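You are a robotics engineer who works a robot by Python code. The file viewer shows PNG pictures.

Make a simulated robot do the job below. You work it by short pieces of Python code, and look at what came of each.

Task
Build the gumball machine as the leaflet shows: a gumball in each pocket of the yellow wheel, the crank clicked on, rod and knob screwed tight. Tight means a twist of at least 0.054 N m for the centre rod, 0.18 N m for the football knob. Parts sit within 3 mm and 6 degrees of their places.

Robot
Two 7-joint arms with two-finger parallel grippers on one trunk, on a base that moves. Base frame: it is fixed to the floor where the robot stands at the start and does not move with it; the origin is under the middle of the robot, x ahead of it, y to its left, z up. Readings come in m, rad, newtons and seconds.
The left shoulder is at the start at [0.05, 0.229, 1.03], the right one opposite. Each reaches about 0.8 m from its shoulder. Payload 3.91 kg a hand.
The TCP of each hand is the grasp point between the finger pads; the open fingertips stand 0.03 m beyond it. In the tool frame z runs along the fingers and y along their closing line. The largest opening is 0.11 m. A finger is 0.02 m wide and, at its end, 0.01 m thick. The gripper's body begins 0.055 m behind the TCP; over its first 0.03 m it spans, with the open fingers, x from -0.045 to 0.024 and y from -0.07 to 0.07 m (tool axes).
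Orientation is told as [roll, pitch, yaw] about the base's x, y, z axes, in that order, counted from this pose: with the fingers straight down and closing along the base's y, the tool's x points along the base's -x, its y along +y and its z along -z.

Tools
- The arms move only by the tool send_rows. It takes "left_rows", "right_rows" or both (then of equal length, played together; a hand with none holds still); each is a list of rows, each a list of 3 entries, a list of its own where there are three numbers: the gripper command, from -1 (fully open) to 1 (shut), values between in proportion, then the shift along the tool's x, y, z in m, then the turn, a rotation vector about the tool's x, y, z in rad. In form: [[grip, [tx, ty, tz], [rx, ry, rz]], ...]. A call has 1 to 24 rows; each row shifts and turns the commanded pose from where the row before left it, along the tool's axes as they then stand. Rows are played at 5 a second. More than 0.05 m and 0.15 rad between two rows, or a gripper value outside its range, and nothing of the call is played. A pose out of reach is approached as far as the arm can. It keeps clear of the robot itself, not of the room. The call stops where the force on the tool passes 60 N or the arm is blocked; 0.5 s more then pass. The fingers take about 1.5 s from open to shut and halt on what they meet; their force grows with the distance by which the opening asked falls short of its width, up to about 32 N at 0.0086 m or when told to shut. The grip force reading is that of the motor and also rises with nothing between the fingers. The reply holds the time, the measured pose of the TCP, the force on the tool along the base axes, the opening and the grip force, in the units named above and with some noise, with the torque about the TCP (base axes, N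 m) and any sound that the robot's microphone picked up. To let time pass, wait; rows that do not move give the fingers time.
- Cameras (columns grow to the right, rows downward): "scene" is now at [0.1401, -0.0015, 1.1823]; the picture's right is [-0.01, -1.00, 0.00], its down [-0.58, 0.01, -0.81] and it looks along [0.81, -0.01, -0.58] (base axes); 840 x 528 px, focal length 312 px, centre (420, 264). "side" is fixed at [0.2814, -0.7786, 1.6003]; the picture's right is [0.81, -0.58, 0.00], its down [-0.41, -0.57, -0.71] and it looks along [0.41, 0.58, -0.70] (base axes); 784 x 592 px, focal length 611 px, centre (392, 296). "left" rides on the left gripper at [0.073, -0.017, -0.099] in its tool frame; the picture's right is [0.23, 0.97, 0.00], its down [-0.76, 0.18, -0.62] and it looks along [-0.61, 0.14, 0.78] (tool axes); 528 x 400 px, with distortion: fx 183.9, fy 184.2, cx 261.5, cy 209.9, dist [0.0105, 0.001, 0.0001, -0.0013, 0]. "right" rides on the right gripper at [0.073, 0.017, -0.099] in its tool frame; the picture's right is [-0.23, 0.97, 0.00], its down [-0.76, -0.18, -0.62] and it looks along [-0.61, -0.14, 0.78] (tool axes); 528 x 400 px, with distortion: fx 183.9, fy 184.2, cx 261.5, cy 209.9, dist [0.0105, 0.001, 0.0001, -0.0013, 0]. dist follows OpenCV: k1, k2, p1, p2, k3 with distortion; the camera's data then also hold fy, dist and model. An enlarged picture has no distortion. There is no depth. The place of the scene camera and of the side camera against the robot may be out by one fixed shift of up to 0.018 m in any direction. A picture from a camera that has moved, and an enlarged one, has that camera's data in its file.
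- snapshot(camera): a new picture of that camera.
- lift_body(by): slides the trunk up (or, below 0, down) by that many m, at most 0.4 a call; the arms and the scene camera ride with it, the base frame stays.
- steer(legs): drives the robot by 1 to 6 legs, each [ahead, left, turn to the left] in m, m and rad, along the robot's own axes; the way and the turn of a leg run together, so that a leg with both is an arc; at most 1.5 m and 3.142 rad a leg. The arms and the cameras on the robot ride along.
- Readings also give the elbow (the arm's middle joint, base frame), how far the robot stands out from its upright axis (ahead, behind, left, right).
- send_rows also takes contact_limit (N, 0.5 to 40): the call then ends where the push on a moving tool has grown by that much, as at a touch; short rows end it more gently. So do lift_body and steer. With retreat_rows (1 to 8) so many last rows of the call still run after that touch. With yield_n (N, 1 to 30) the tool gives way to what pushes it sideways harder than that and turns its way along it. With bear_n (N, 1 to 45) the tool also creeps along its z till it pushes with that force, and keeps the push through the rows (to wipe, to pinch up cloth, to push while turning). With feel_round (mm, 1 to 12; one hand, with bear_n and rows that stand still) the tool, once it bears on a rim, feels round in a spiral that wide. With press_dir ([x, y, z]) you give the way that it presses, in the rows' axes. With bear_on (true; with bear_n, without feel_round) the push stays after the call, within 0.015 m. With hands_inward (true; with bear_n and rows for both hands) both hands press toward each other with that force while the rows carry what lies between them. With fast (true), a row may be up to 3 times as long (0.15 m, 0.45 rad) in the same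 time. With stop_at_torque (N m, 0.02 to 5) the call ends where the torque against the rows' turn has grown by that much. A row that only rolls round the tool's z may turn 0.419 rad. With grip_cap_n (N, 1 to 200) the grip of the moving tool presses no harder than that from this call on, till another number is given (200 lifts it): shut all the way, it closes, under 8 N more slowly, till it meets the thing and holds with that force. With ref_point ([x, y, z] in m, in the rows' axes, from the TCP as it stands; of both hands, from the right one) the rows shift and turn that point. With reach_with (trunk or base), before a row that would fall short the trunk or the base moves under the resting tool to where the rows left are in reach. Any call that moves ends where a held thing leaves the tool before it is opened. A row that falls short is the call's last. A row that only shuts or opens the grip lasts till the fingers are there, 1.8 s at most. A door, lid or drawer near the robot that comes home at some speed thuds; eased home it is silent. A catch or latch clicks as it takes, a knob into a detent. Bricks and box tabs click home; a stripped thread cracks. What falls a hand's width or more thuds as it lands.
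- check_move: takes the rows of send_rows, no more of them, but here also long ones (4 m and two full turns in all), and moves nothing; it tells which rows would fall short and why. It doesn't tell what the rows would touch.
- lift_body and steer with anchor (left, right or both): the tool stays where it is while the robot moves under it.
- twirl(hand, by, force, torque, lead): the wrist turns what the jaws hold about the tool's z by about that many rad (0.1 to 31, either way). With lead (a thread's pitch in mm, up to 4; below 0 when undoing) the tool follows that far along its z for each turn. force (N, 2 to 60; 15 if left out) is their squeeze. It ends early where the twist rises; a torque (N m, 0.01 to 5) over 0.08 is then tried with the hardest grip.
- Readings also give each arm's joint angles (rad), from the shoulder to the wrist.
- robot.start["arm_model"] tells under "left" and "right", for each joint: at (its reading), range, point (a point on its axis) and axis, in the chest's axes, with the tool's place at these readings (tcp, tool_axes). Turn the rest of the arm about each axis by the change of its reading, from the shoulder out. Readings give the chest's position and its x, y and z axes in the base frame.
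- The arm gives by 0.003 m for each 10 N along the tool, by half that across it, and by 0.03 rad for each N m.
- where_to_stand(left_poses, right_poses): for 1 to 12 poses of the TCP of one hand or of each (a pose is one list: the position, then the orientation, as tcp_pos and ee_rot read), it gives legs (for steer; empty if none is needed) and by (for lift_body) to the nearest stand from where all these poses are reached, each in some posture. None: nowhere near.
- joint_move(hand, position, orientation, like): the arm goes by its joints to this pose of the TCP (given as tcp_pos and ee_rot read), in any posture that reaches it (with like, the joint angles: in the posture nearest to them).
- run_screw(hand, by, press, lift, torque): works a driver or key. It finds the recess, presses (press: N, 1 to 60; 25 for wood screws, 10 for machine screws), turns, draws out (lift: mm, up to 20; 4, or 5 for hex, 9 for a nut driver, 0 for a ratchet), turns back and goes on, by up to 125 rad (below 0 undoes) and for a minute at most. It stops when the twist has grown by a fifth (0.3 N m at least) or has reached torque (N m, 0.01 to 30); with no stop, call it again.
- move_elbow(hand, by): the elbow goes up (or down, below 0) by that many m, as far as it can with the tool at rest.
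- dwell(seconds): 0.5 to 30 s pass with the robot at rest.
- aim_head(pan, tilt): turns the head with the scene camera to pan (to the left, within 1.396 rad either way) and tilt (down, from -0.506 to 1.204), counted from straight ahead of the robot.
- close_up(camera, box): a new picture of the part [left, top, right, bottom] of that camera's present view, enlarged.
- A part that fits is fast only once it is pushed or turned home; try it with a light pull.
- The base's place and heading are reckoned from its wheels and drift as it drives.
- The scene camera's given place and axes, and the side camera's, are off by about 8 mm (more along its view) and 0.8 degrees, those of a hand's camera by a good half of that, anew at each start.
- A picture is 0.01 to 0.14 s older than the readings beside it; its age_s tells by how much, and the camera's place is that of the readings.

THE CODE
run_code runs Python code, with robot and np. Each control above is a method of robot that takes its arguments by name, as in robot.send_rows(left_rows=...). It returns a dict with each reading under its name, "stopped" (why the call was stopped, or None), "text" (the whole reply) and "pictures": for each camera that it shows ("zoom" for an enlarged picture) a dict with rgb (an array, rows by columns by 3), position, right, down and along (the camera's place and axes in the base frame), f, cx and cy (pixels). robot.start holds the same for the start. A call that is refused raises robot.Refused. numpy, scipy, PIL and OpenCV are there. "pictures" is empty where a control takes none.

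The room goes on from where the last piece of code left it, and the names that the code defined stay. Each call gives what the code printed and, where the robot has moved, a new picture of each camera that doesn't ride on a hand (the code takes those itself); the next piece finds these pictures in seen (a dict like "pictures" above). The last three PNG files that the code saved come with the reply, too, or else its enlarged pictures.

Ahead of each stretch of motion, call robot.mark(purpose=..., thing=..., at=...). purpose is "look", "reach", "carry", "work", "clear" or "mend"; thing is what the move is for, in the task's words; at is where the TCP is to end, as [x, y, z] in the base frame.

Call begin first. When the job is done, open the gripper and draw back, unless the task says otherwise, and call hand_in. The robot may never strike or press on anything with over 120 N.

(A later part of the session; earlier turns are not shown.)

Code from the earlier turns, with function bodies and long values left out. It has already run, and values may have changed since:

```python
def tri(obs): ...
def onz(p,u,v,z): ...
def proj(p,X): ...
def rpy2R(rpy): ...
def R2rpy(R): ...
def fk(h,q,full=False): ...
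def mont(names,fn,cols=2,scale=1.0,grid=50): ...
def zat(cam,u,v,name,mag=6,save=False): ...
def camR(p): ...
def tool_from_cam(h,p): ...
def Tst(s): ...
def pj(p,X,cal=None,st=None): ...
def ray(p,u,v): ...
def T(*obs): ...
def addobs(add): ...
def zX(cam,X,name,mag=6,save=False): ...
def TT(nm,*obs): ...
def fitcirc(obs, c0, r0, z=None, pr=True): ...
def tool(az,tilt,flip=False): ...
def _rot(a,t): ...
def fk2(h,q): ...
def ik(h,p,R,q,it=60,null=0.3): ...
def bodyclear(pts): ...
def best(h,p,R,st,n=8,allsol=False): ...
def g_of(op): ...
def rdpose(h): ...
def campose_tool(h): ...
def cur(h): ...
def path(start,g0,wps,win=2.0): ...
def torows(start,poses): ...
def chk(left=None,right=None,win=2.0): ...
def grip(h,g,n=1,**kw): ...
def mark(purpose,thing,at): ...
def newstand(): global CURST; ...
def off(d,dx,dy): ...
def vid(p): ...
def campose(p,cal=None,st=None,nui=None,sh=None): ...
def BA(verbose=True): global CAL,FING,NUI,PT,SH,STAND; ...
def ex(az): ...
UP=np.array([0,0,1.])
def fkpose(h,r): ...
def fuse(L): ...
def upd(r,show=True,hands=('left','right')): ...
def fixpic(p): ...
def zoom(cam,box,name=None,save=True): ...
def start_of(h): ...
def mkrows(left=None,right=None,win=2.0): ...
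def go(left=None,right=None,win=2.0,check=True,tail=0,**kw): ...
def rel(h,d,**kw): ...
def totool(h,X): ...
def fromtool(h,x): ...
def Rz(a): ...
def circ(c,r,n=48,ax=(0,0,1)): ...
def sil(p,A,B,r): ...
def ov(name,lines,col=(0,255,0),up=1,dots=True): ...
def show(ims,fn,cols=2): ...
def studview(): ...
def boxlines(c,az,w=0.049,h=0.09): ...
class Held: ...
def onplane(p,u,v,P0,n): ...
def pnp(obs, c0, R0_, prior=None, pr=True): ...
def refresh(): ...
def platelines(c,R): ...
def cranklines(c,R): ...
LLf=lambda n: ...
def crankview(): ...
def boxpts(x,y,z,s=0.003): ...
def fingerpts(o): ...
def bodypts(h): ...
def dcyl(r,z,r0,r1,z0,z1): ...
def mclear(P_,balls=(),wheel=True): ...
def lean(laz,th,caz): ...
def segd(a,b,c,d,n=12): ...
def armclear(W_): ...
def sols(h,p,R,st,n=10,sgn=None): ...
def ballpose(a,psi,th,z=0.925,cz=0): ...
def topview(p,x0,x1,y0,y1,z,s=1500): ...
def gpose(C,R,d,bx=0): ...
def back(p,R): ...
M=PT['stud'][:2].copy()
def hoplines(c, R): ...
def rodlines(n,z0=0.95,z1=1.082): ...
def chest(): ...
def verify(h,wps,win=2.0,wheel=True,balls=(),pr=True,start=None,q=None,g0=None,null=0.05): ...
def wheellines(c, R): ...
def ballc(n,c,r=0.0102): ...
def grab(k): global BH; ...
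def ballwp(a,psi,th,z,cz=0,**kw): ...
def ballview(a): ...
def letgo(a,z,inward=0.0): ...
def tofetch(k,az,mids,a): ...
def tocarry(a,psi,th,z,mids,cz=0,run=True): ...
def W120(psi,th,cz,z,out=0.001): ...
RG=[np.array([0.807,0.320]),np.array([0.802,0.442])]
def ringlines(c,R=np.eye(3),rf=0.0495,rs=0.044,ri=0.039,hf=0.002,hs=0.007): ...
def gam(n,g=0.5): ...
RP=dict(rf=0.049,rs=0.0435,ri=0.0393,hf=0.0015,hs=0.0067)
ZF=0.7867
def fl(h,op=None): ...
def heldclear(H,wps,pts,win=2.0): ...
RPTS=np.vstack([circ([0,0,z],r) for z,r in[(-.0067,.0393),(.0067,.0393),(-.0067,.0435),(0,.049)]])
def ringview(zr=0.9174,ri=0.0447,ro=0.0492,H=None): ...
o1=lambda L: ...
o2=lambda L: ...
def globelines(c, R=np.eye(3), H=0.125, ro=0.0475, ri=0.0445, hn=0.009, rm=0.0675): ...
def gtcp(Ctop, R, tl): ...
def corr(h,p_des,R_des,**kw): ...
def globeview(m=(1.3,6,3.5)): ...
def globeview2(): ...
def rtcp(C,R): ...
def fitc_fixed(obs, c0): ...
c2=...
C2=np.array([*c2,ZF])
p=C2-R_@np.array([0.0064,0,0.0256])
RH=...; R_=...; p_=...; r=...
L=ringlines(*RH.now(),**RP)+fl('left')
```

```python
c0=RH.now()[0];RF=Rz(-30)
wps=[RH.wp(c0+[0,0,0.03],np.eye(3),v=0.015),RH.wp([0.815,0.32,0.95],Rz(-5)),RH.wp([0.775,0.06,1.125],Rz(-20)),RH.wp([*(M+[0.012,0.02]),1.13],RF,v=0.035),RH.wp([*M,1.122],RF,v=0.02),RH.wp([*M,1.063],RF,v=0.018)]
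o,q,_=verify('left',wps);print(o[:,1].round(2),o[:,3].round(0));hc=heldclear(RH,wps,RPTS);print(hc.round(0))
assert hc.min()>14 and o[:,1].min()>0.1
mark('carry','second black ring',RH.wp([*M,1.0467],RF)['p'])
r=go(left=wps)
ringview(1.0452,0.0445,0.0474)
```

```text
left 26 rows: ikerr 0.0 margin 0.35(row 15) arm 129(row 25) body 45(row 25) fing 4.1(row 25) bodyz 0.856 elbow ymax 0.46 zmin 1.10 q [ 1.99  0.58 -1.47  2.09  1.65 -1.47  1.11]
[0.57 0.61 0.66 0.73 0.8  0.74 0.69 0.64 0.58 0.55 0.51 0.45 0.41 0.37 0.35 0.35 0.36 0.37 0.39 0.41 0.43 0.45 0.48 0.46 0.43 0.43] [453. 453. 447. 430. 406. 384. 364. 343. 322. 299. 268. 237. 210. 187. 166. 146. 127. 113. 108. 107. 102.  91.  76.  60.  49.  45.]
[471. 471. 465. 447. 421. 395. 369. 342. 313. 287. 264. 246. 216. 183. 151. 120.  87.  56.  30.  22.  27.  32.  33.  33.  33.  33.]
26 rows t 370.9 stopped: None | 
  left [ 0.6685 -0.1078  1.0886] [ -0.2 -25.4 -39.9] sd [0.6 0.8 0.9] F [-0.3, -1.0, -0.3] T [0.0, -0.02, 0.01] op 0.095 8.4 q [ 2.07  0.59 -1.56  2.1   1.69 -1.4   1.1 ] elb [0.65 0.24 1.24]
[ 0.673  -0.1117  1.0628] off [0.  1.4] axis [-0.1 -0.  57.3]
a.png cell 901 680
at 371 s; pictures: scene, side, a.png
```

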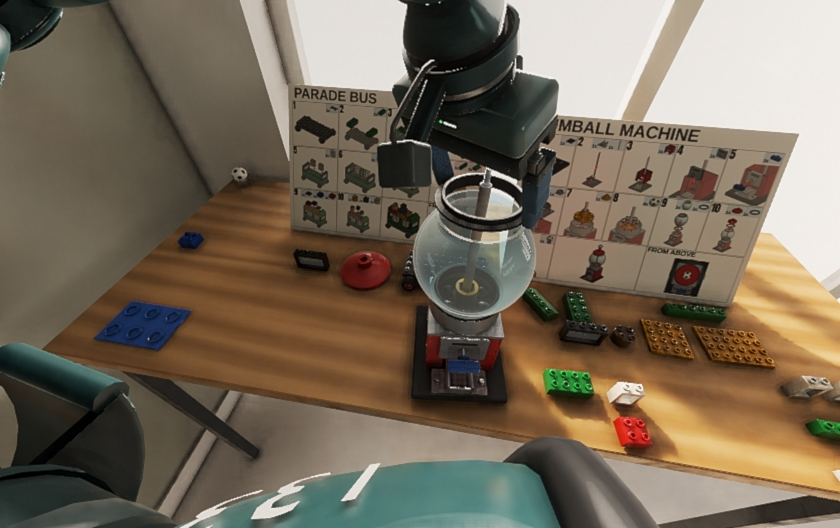

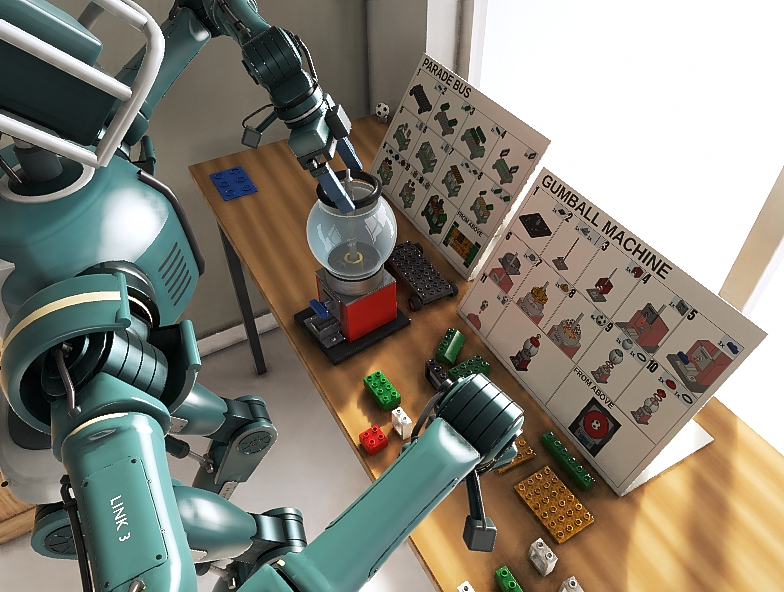

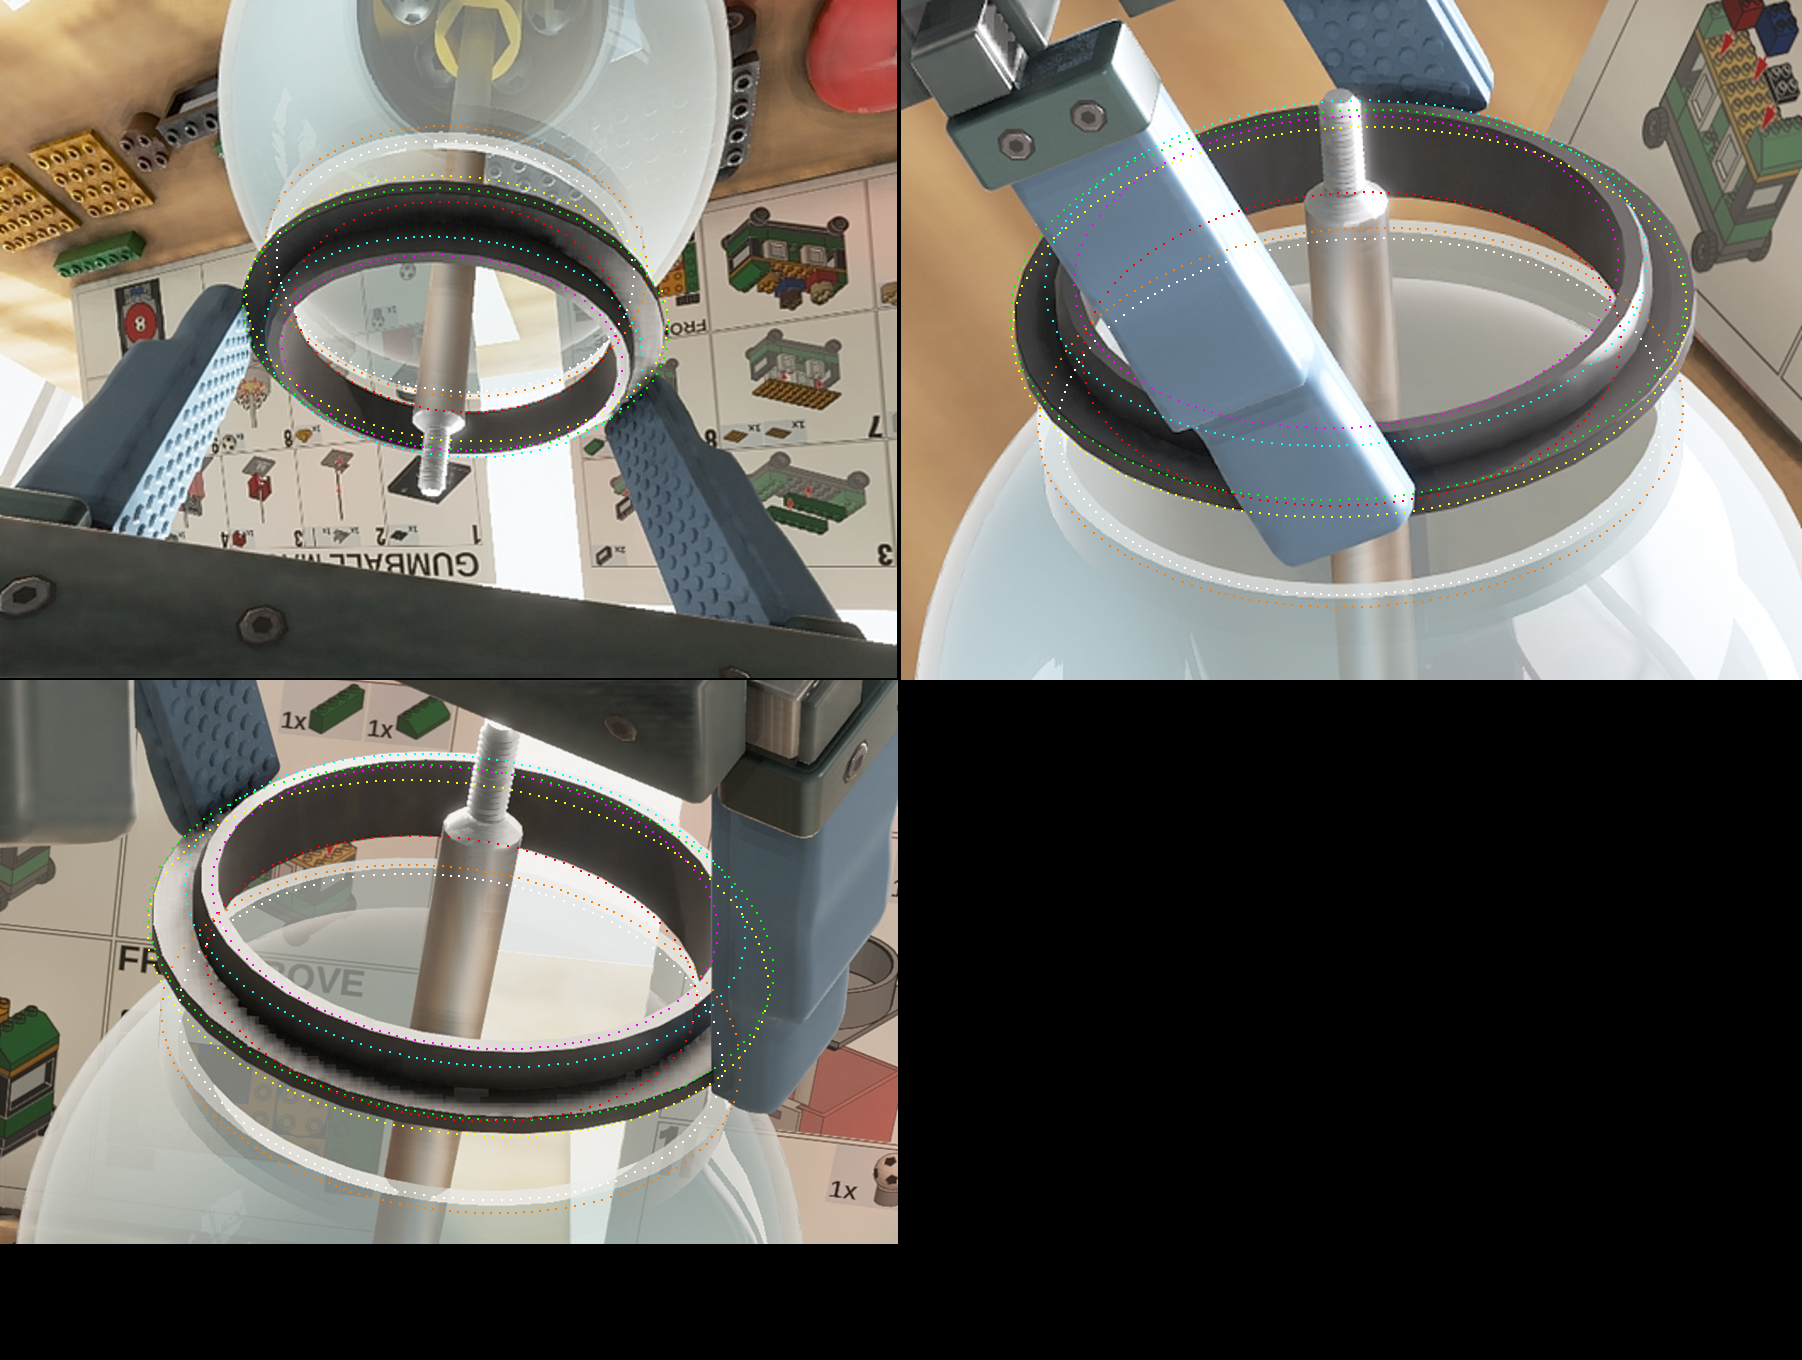

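```python
ctg,rtg=fitcirc([('s30',[((u-901)/1.15,v/1.15) for u,v in[(1380,220),(1350,598),(1120,530),(1600,528)]]),('c42',[(u/1.07,(v-680)/1.07) for u,v in[(420,857),(500,1205),(160,1010),(300,1152),(660,1172)]]),('l30',[(u/1.7,v/1.7) for u,v in[(450,132),(350,152),(560,158)]])],[*M,1.046],0.0474)
c=RH.now()[0];dp=np.array([M[0]+0.0001,M[1]+0.0003,1.0465])-c
r=go(left=[rel('left',dp*[1,1,0.4],v=0.004),rel('left',dp,v=0.0025)],win=1,contact_limit=3)
ringview(1.0467,0.0445,0.0474)
```

```text
circle c [ 0.6736 -0.1132  1.0466] dia 0.0945 res [-0.3  0.2 -1.4 -0.1 -0.1  0.6  0.6 -1.7  0.7  0.7  0.1  0.7]
7 rows t 372.9 stopped: stopped in row 7 (left hand): the force on the tool changed by as much as was asked; the commanded pose now lies on the row's line, as far along as the tool got | stopped in row 7 (left hand): the force on the tool changed by as much as was asked; the commanded pose now lies on the row's line, as far along as the tool got
  left [ 0.6688 -0.1106  1.0738] [ -0.2 -25.5 -39.9] sd [0.6 0.1 0.5] F [0.5, 0.7, 0.9] T [-0.05, 0.0, 0.01] op 0.095 8.5 q [ 2.05  0.58 -1.58  2.12  1.64 -1.38  1.12] elb [0.65 0.24 1.23]
[ 0.6733 -0.1145  1.048 ] off [ 0.4 -1.4] axis [-0.1  0.  57.3]
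a.png cell 901 680
at 373 s; pictures: scene, side, a.png
```

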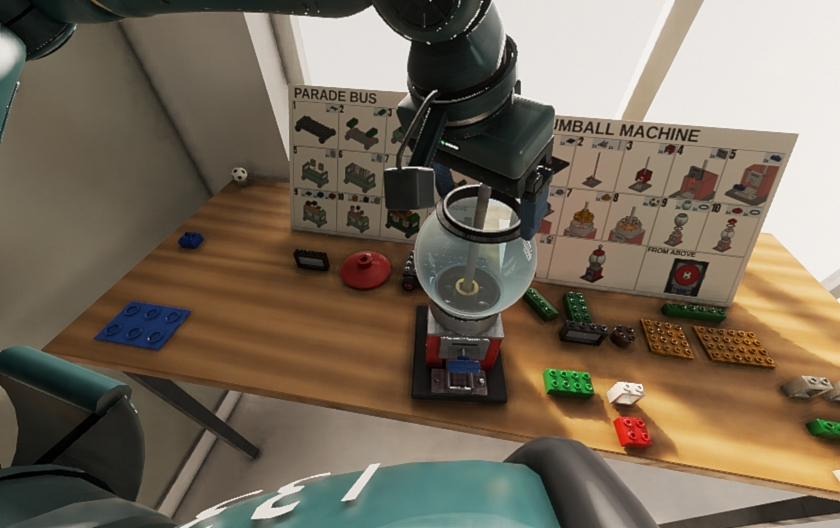

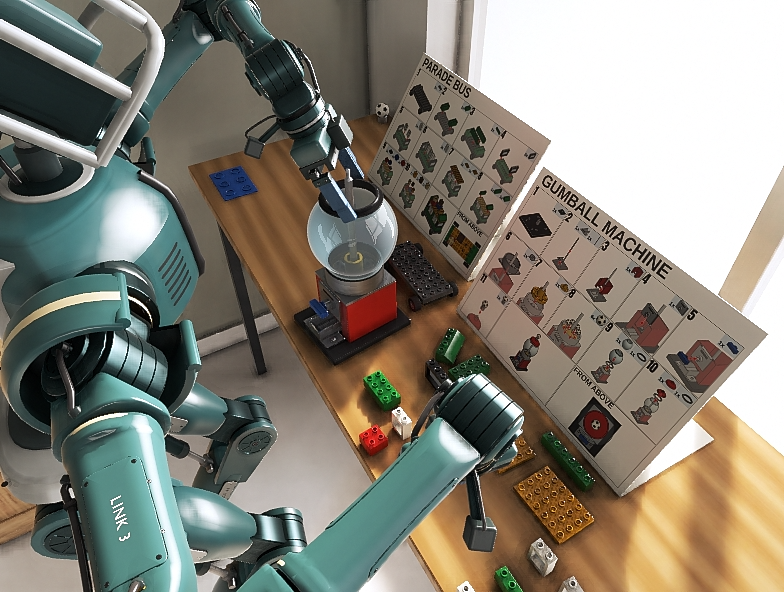

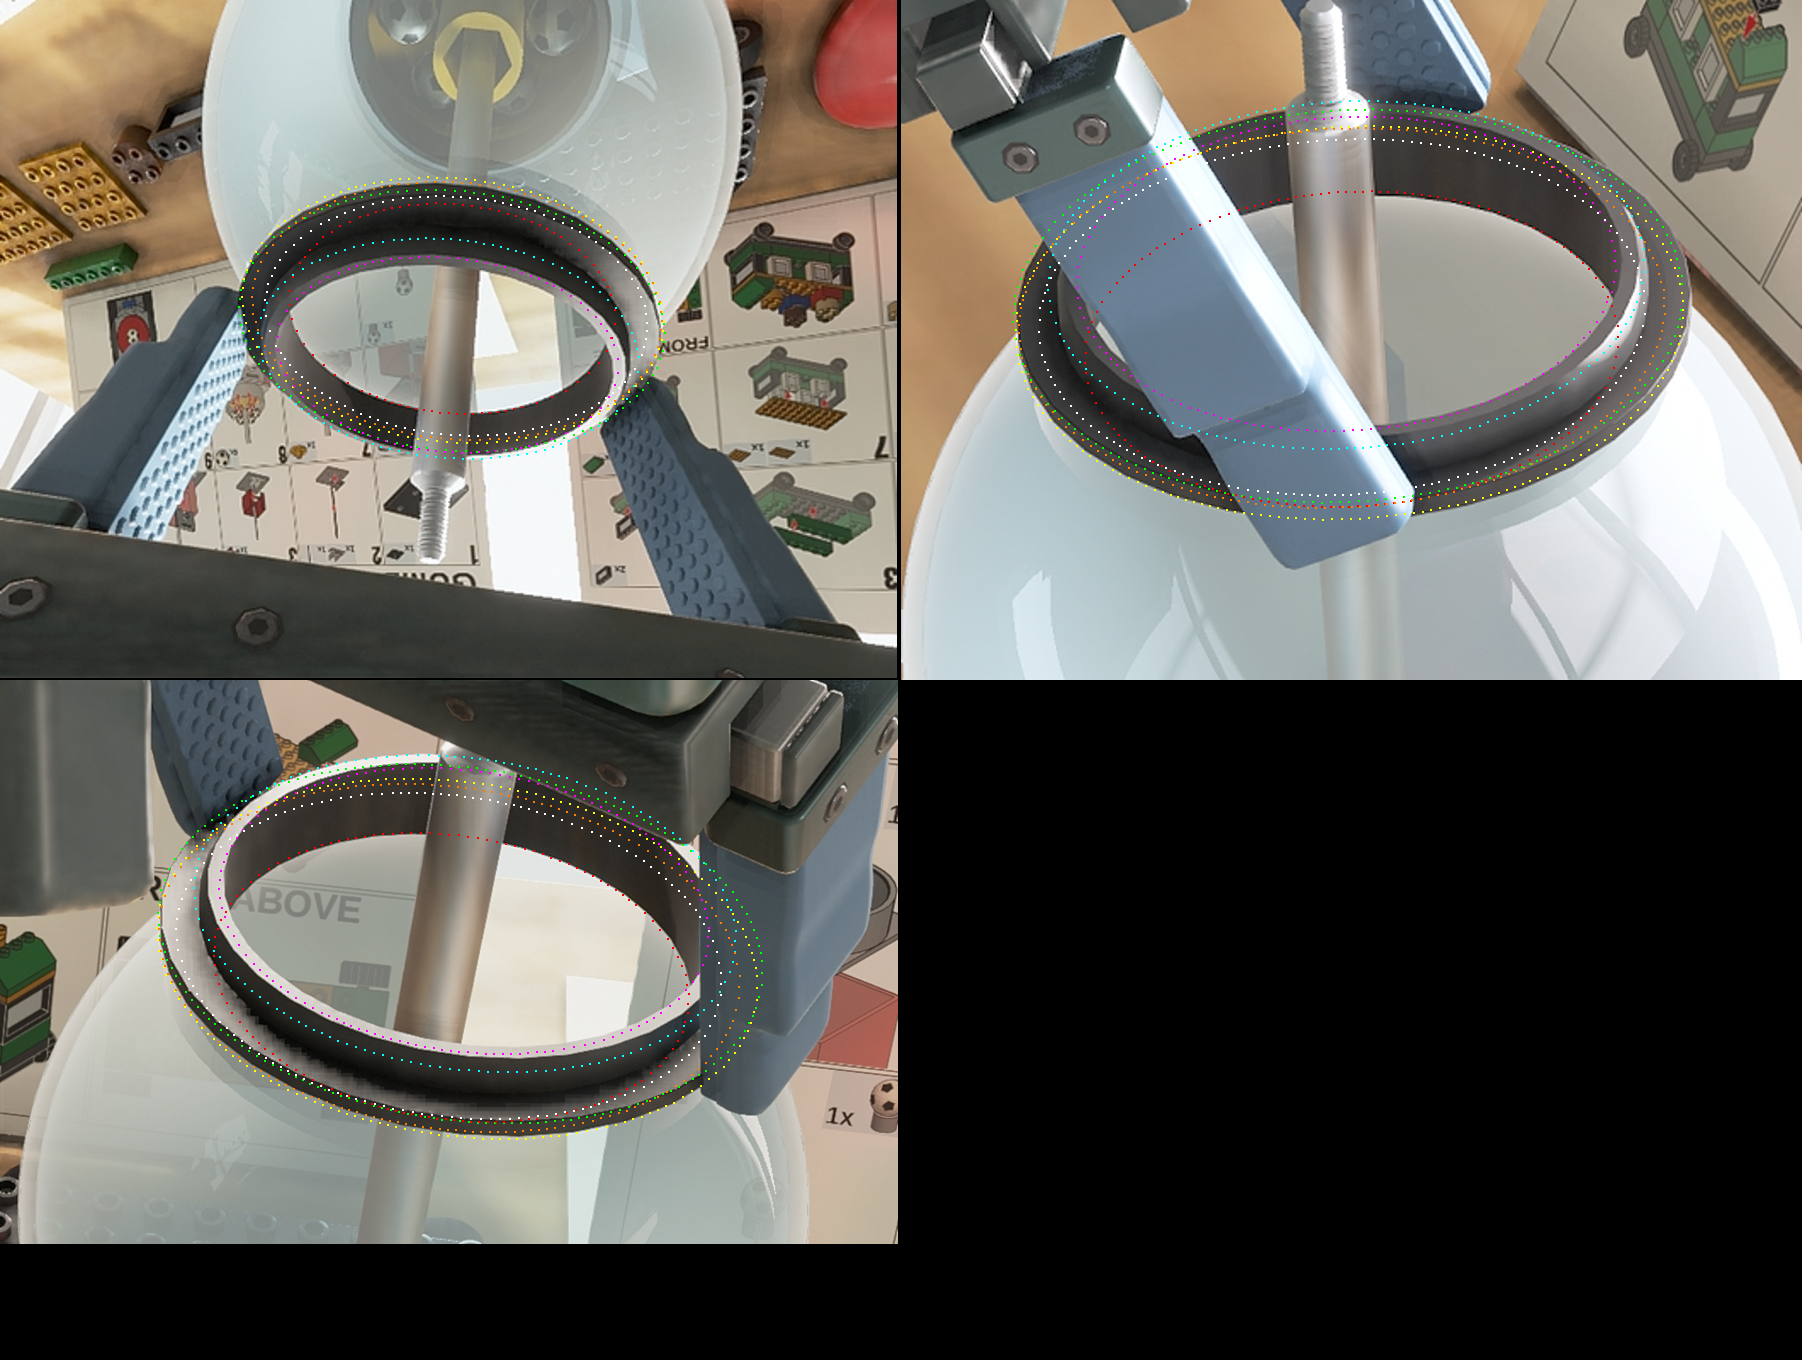

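```python
mark('clear','second black ring',cur('left')[0]+[0,0,0.08])
r=go(left=[rel('left',[0,0.0005,0],g=g_of(0.099),n=2),rel('left',[0,0.0005,0],g=-1,n=1)],win=0.01)
LC=np.array([0.830,0.067])
zX('scene',[*LC,0.795],'c46',11);zX('left',[*LC,0.795],'l38',4);zX('side',[*M,1.048],'s30',9)
show([ov(gam('c46',.7),[],up=1.07),ov(gam('l38',.7),[],up=1.7),ov('s30',ringlines([*M,1.048],**RP),up=1.15),ov('s31',[],up=1.15)],'a.png',cols=2)
```

```text
4 rows t 373.9 stopped: None | 
  left [ 0.6683 -0.1094  1.0739] [ -0.2 -25.5 -39.9] sd [0.1 0.1 0.5] F [0.0, 0.0, 0.2] T [-0.01, 0.01, -0.01] op 0.1099 0.0 q [ 2.05  0.59 -1.58  2.12  1.64 -1.38  1.12] elb [0.65 0.24 1.23]
a.png cell 901 680
at 374 s; pictures: scene, side, a.png
```

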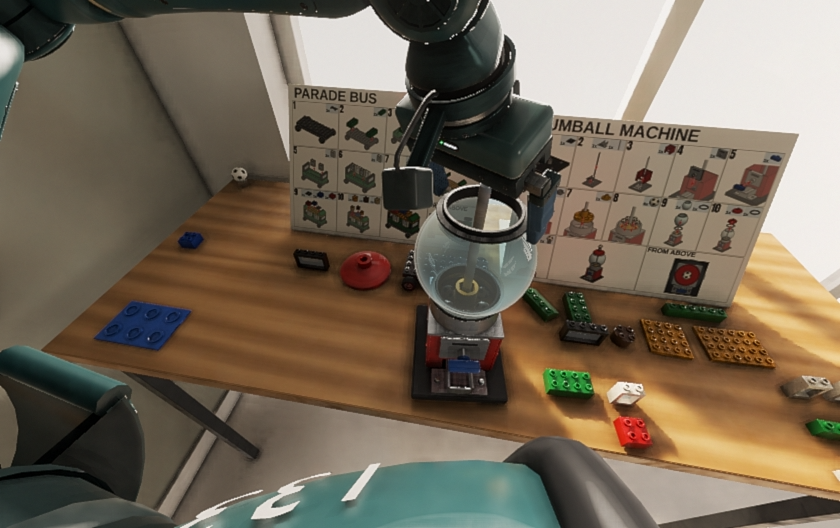

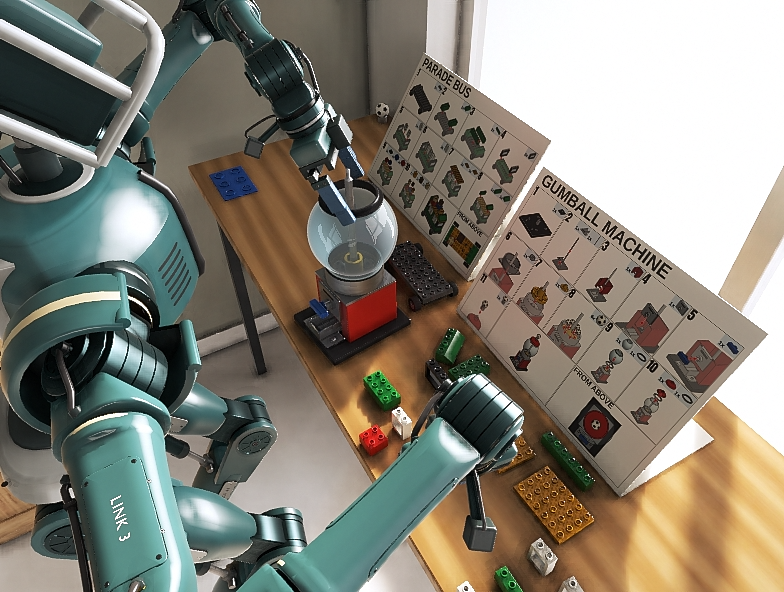

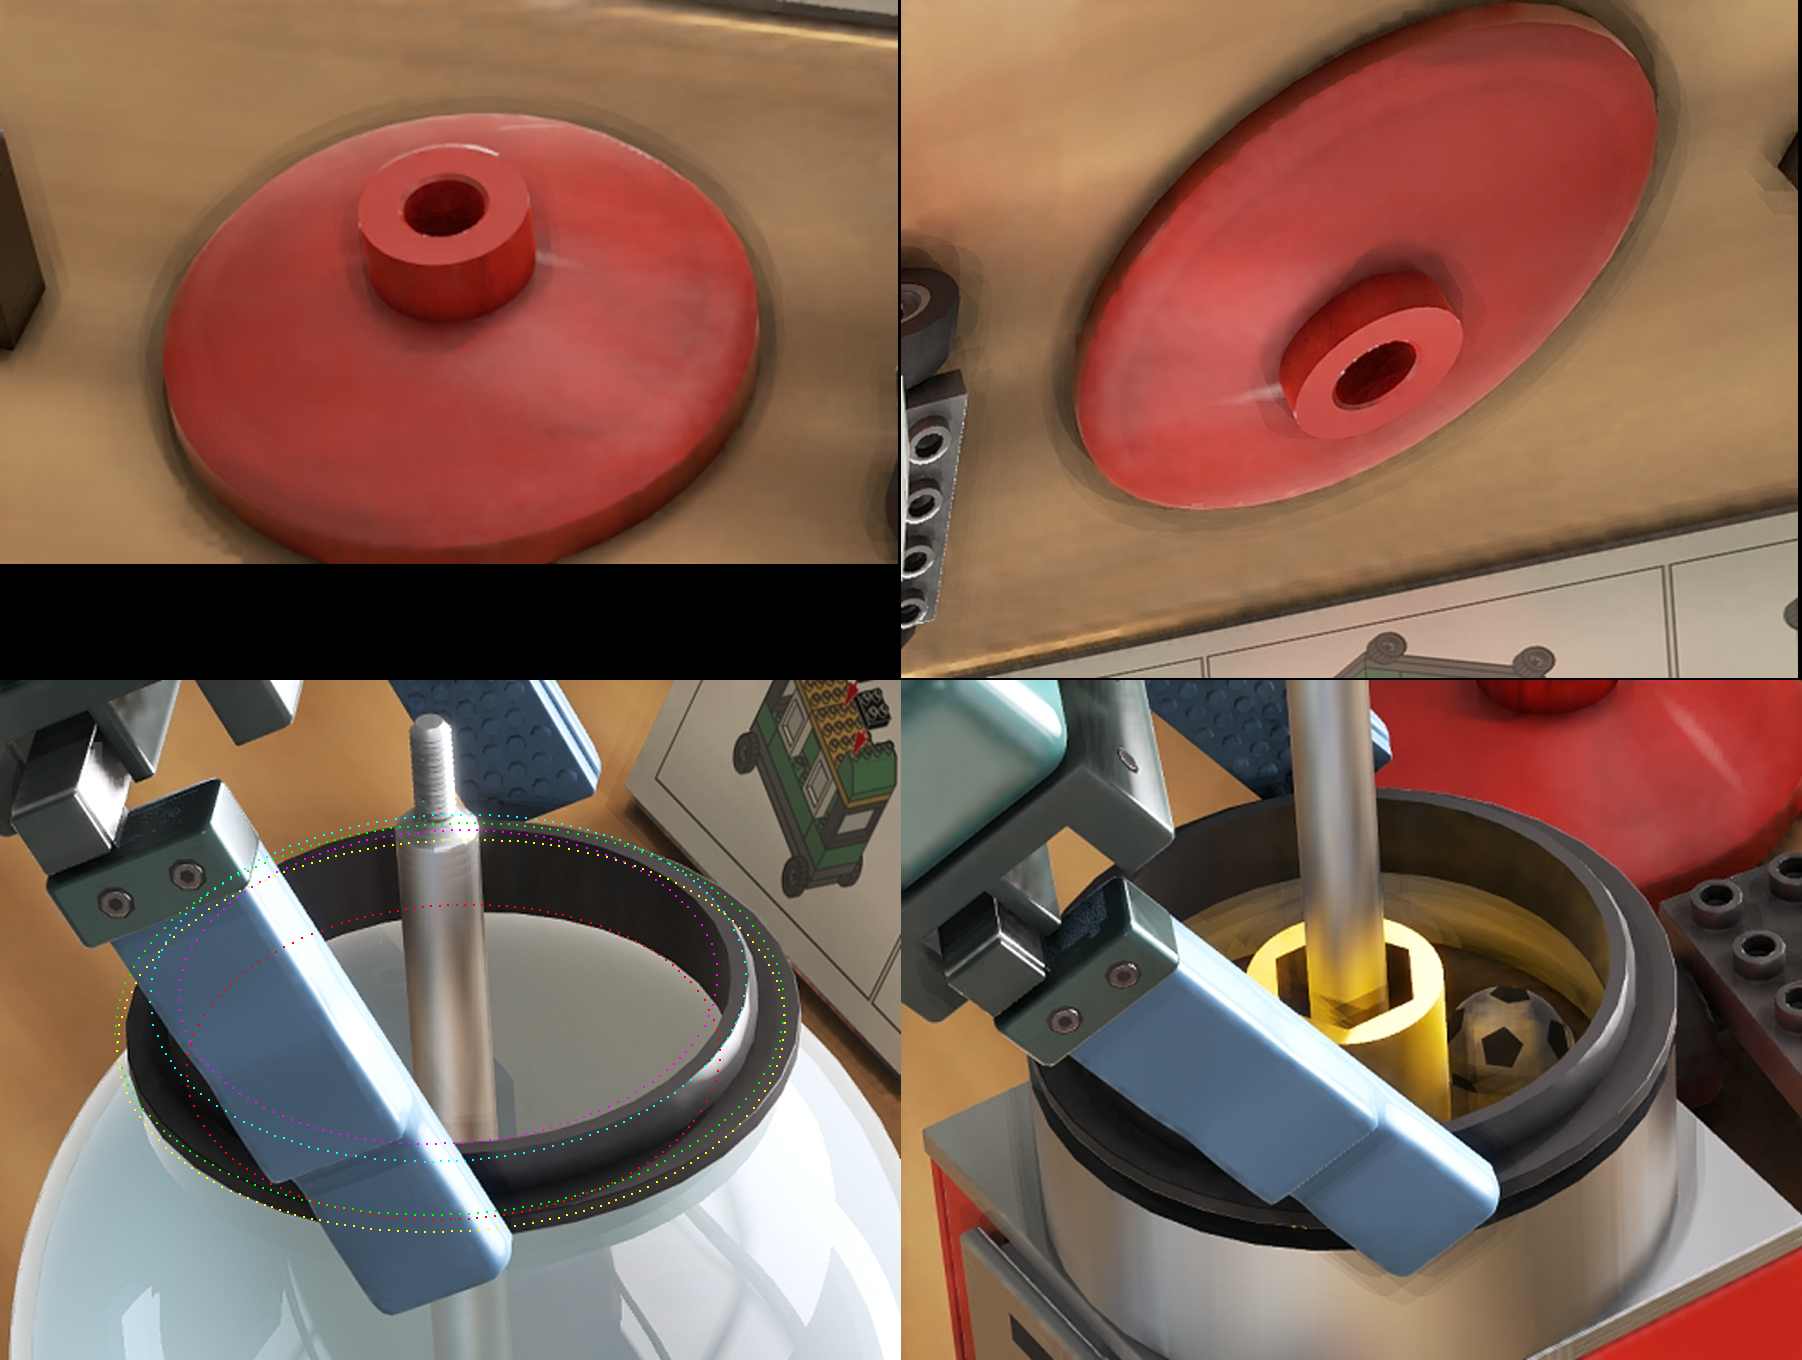

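```python
f1=lambda L:[(u/1.07,v/1.07) for u,v in L];f2=lambda L:[((u-901)/1.7,v/1.7) for u,v in L]
B=TT('boss',('c46',*f1([(444,205)])[0]),('l38',*f2([(1376,373)])[0]))
fitcirc([('c46',f1([(359,213),(529,196),(455,144),(440,264)]))],B,0.0145,z=B[2])
fitcirc([('c46',f1([(403,209),(486,201),(446,174),(443,237)]))],B,0.007,z=B[2])
LC=B[:2].copy()
def lidlines(c,R=np.eye(3),H=0.034,hb=0.022,rb=0.0145,rr=0.051,hr=0.008,rh=0.0066):
    c=np.array(c,float);z=R[:,2]
    return [(circ(c+z*H,rb,ax=z),(0,255,0)),(circ(c+z*H,rh,ax=z),(0,255,255)),(circ(c+z*hb,rb,ax=z),(255,255,0)),(circ(c,rr,ax=z),(0,255,0)),(circ(c+z*hr,rr,ax=z),(0,255,255))]
L=lidlines([*LC,0.78],H=B[2]-0.78)
zX('scene',[*LC,0.79],'c47',10)
show([ov(gam('c47',.7),L,up=1.07),ov('l38g',L,up=1.7)],'a.png',cols=2)
```

```text
boss [0.8276 0.0647 0.8153] [0.7 0.7]
circle c [0.8287 0.0654 0.8153] dia 0.0282 res [-0.1 -0.1  0.1  0.1]
circle c [0.8282 0.0652 0.8153] dia 0.0143 res [-0.3 -0.3  0.3  0.3]
a.png cell 898 678
at 374 s; pictures: a.png
```

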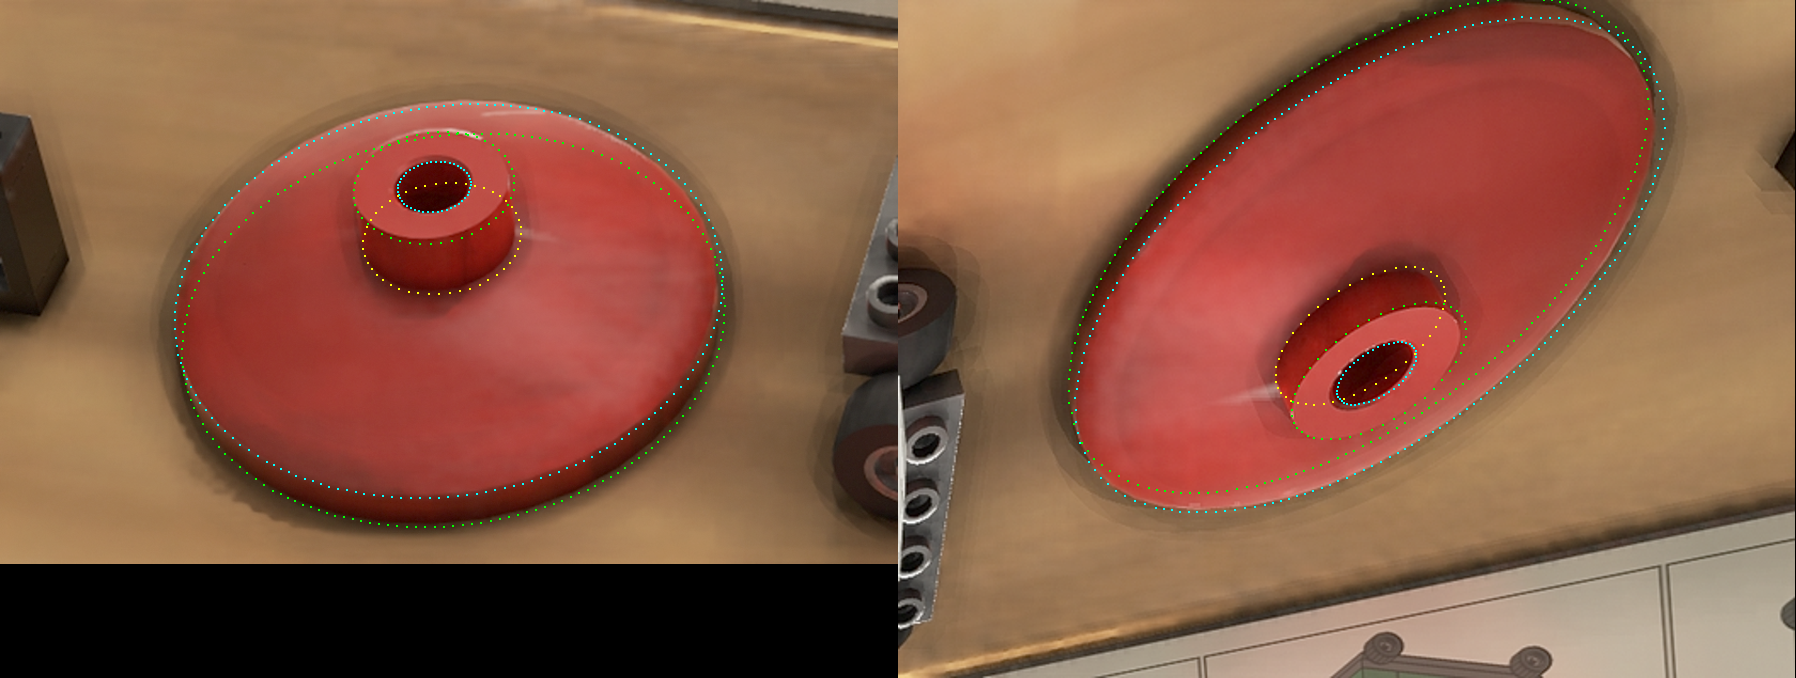

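```python
LC=np.array([0.8283,0.0650]);LP=dict(H=0.0353,hb=0.022,rb=0.014,rr=0.0503,hr=0.0085,rh=0.0068);LH=0.0353
_mclear=mclear
def mclear(P_,balls=(),wheel=True):
    r=np.hypot(P_[:,0]-M[0],P_[:,1]-M[1]);z=P_[:,2]
    return min(dcyl(r,z,-1,0.006,0.8,1.085).min(),dcyl(r,z,-1,0.003,0.8,1.10).min(),dcyl(r,z,-1,0.0495,0.8,1.055).min(),(np.hypot(r,z-0.9837)-0.072).min(),dcyl(r,z,-1,0.09,0.78,0.888).min())
def ltcp(Ctop,R,dep=0.0105):
    a=R[:,2].copy();a[2]=0;a/=np.linalg.norm(a)
    return np.array(Ctop)-UP*dep-a*0.006-R@np.array([0.01,0,0.03])
s=cur('left')
for az0,az1,tl in [(-30,-40,15),(-40,-40,15),(-30,-40,10),(-30,-50,20)]:
    R0_=tool(az0,tl);R1_=tool(az1,tl);pg=ltcp([*LC,0.78+LH],R0_)
    w1=[dict(p=s[0]+[0,0,0.04],R=s[1],v=0.02),dict(p=[0.68,-0.10,1.16],R=tool(-39,24)),dict(p=[0.79,0.03,1.12],R=tool(-35,20),g=g_of(0.08)),dict(p=pg+[-0.005,0,0.12],R=R0_,g=g_of(0.05)),dict(p=pg+[0,0,0.035],R=R0_,v=0.025)]
    w2=[dict(p=pg,R=R0_),dict(p=pg+[0,0,0.03],R=R0_),dict(p=[0.80,0.04,1.16],R=tool((az0+az1)/2,tl)),dict(p=ltcp([*M,1.115+LH],R1_),R=R1_),dict(p=ltcp([*M,1.0495+LH],R1_),R=R1_)]
    print(az0,az1,tl,pg);o,q,e=verify('left',w1);print(o[:,3].round(0),o[:,4].round(0));o,q,e=verify('left',w2,start=e[:2],q=q,g0=g_of(0.028));print(o[:,1].round(2))
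print(r['text'])
```

```text
-30 -40 15 [0.8247 0.0671 0.8364]
left 17 rows: ikerr 0.0 margin 0.41(row 0) arm 120(row 0) body 37(row 0) fing 5.2(row 0) bodyz 0.919 elbow ymax 0.35 zmin 1.11 q [ 1.59  0.98 -1.77  1.81  1.39 -1.17  0.6 ]
[ 37.  50.  72.  95. 102.  96. 103. 121. 115. 101.  97.  93.  93.  93.  93.  86.  84.] [  5.   9.  32.  37.  21.  29.  53.  73.  92.  93.  98. 110. 111. 106. 103. 103. 103.]
left 17 rows: ikerr 0.0 margin 0.27(row 9) arm 143(row 16) body 61(row 16) fing 8.0(row 16) bodyz 0.906 elbow ymax 0.34 zmin 1.10 q [ 2.06  0.51 -1.51  1.91  1.86 -1.55  0.99]
[0.71 0.71 0.69 0.67 0.63 0.54 0.46 0.38 0.3  0.27 0.27 0.29 0.31 0.33 0.38 0.43 0.45]
-40 -40 15 [0.8252 0.0676 0.8364]
left 17 rows: ikerr 0.0 margin 0.41(row 0) arm 120(row 0) body 37(row 0) fing 5.2(row 0) bodyz 0.919 elbow ymax 0.35 zmin 1.11 q [ 1.58  0.99 -1.75  1.79  1.44 -1.15  0.38]
[ 37.  50.  72.  95. 102.  96. 103. 121. 116. 104. 102.  98.  98.  97.  97.  93.  90.] [  5.   9.  32.  37.  20.  29.  53.  73.  92.  93.  99. 111. 111. 108. 105. 106. 106.]
left 17 rows: ikerr 0.0 margin 0.27(row 9) arm 143(row 16) body 61(row 16) fing 8.0(row 16) bodyz 0.906 elbow ymax 0.35 zmin 1.10 q [ 2.06  0.51 -1.52  1.91  1.86 -1.55  0.99]
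[0.73 0.73 0.71 0.69 0.64 0.55 0.47 0.38 0.31 0.27 0.27 0.29 0.31 0.34 0.39 0.44 0.46]
-30 -40 10 [0.8271 0.0657 0.8361]
left 17 rows: ikerr 0.0 margin 0.41(row 0) arm 120(row 0) body 37(row 0) fing 5.2(row 0) bodyz 0.921 elbow ymax 0.34 zmin 1.11 q [ 1.6   0.93 -1.77  1.73  1.47 -1.24  0.55]
[ 37.  50.  72.  95. 102.  96. 103. 121. 116. 102.  98.  93.  94.  93.  93.  88.  85.] [  5.   9.  32.  37.  20.  29.  53.  74.  92.  93.  98. 110. 111. 106. 104. 104. 104.]
left 17 rows: ikerr 0.0 margin 0.20(row 9) arm 142(row 16) body 60(row 16) fing 8.0(row 16) bodyz 0.909 elbow ymax 0.33 zmin 1.11 q [ 2.06  0.47 -1.54  1.84  1.92 -1.6   0.95]
[0.78 0.78 0.73 0.64 0.56 0.47 0.39 0.31 0.24 0.2  0.21 0.23 0.25 0.28 0.34 0.39 0.41]
-30 -50 20 [0.8224 0.0684 0.8364]
left 17 rows: ikerr 0.0 margin 0.41(row 0) arm 120(row 0) body 37(row 0) fing 5.2(row 0) bodyz 0.916 elbow ymax 0.36 zmin 1.11 q [ 1.58  1.03 -1.77  1.88  1.3  -1.1   0.64]
[ 37.  50.  72.  95. 102.  96. 103. 121. 115. 101.  97.  92.  93.  93.  93.  85.  83.] [  5.   9.  32.  37.  21.  28.  53.  73.  92.  93.  98. 109. 111. 105. 103. 103. 103.]
left 17 rows: ikerr 0.0 margin 0.34(row 9) arm 144(row 16) body 62(row 16) fing 8.0(row 16) bodyz 0.903 elbow ymax 0.36 zmin 1.10 q [ 2.03  0.57 -1.47  1.99  1.81 -1.49  0.84]
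[0.64 0.65 0.62 0.61 0.6  0.62 0.54 0.46 0.38 0.34 0.34 0.36 0.38 0.4  0.45 0.5  0.52]
time_s: 373.9
left_tcp_pos: [0.6662, -0.1074, 1.0745]
left_ee_rot: [-0.005, -0.444, -0.693]
left_wrist_force: [0.0, 0.0, 0.2]
left_wrist_torque: [-0.01, 0.01, -0.01]
left_opening: 0.1099
left_grip_force: 0.0
left_joint angles: [2.046, 0.586, -1.578, 2.117, 1.644, -1.379, 1.122]
left_elbow: [0.6463, 0.24, 1.2325]
right_tcp_pos: [0.5297, -0.5189, 0.958]
right_ee_rot: [-0.001, -0.265, 1.309]
right_wrist_force: [0.2, -0.8, 0.7]
right_wrist_torque: [-0.04, 0.0, 0.03]
right_opening: 0.0388
right_grip_force: 0.1
right_joint angles: [2.056, 1.539, -1.962, 1.963, -1.281, 1.538, 2.014]
right_elbow: [0.2147, -0.6025, 1.1164]
left joints allow a turn about the tool's z of: [4.014, -1.92]
trunk travel left (down, up): [-0.33, 0.173]
robot x, y, heading: [0.2724, -0.0618, -0.249]
stands out: [0.44, 0.295, 0.44, 0.597]
chest position: [0.2733, -0.0592, 1.1095]
chest axes: [[0.9696, -0.2447, 0.0], [0.2447, 0.9696, -0.0001], [0.0, 0.0001, 1.0]]
head pan, tilt: [0.298, 0.798]
at 374 s; pictures: none, as the robot has not moved
```

```python
az0,az1,tl=-35,-40,13
R0_=tool(az0,tl);R1_=tool(az1,tl);pg=ltcp([*LC,0.78+LH],R0_)
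s=cur('left')
w1=[dict(p=s[0]+[0,0,0.04],R=s[1],v=0.02),dict(p=[0.68,-0.10,1.162],R=tool(-39,24)),dict(p=[0.79,0.03,1.12],R=tool(-37,19),g=g_of(0.09)),dict(p=pg+[-0.005,0,0.12],R=R0_,g=g_of(0.05)),dict(p=pg+[0,0,0.032],R=R0_,v=0.025)]
o,q,e=verify('left',w1);print(o[:,4].round(0))
mark('reach','red lid',pg)
r=go(left=w1,grip_cap_n=20)
zX('left',[*LC,0.80],'l39',1.7);zX('scene',[*LC,0.80],'c48',8);zX('side',[*M,1.048],'s30',8);zX('scene',[*M,1.06],'c49',5.5)
L=lidlines([*LC,0.78],**LP)+fl('left');L2=ringlines([*M,1.048],**RP)
show([ov(gam('l39',.7),L,up=1.7),ov(gam('c48',.7),L,up=1.07),ov(gam('s30',.7),L2+rodlines('s30',1.0),up=1.15),ov(gam('c49',.7),L2+rodlines('c49',1.0),up=1.07)],'a.png',cols=2)
```

```text
left 17 rows: ikerr 0.0 margin 0.41(row 0) arm 120(row 0) body 37(row 0) fing 5.2(row 0) bodyz 0.917 elbow ymax 0.34 zmin 1.11 q [ 1.58  0.96 -1.76  1.77  1.44 -1.19  0.47]
[  5.   9.  33.  37.  22.  27.  52.  70.  88.  90.  98. 111. 111. 106. 104. 105. 105.]
17 rows t 377.6 stopped: None | 
  left [0.8242 0.0687 0.8685] [ -0.2 -13.  -34.9] sd [0.4 0.6 1.1] F [-0.3, -0.3, 0.3] T [0.03, -0.01, -0.03] op 0.0496 0.1 q [ 1.59  0.97 -1.79  1.77  1.44 -1.17  0.48] elb [0.62 0.34 1.12]
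a.png cell 901 680
at 378 s; pictures: scene, side, a.png
```

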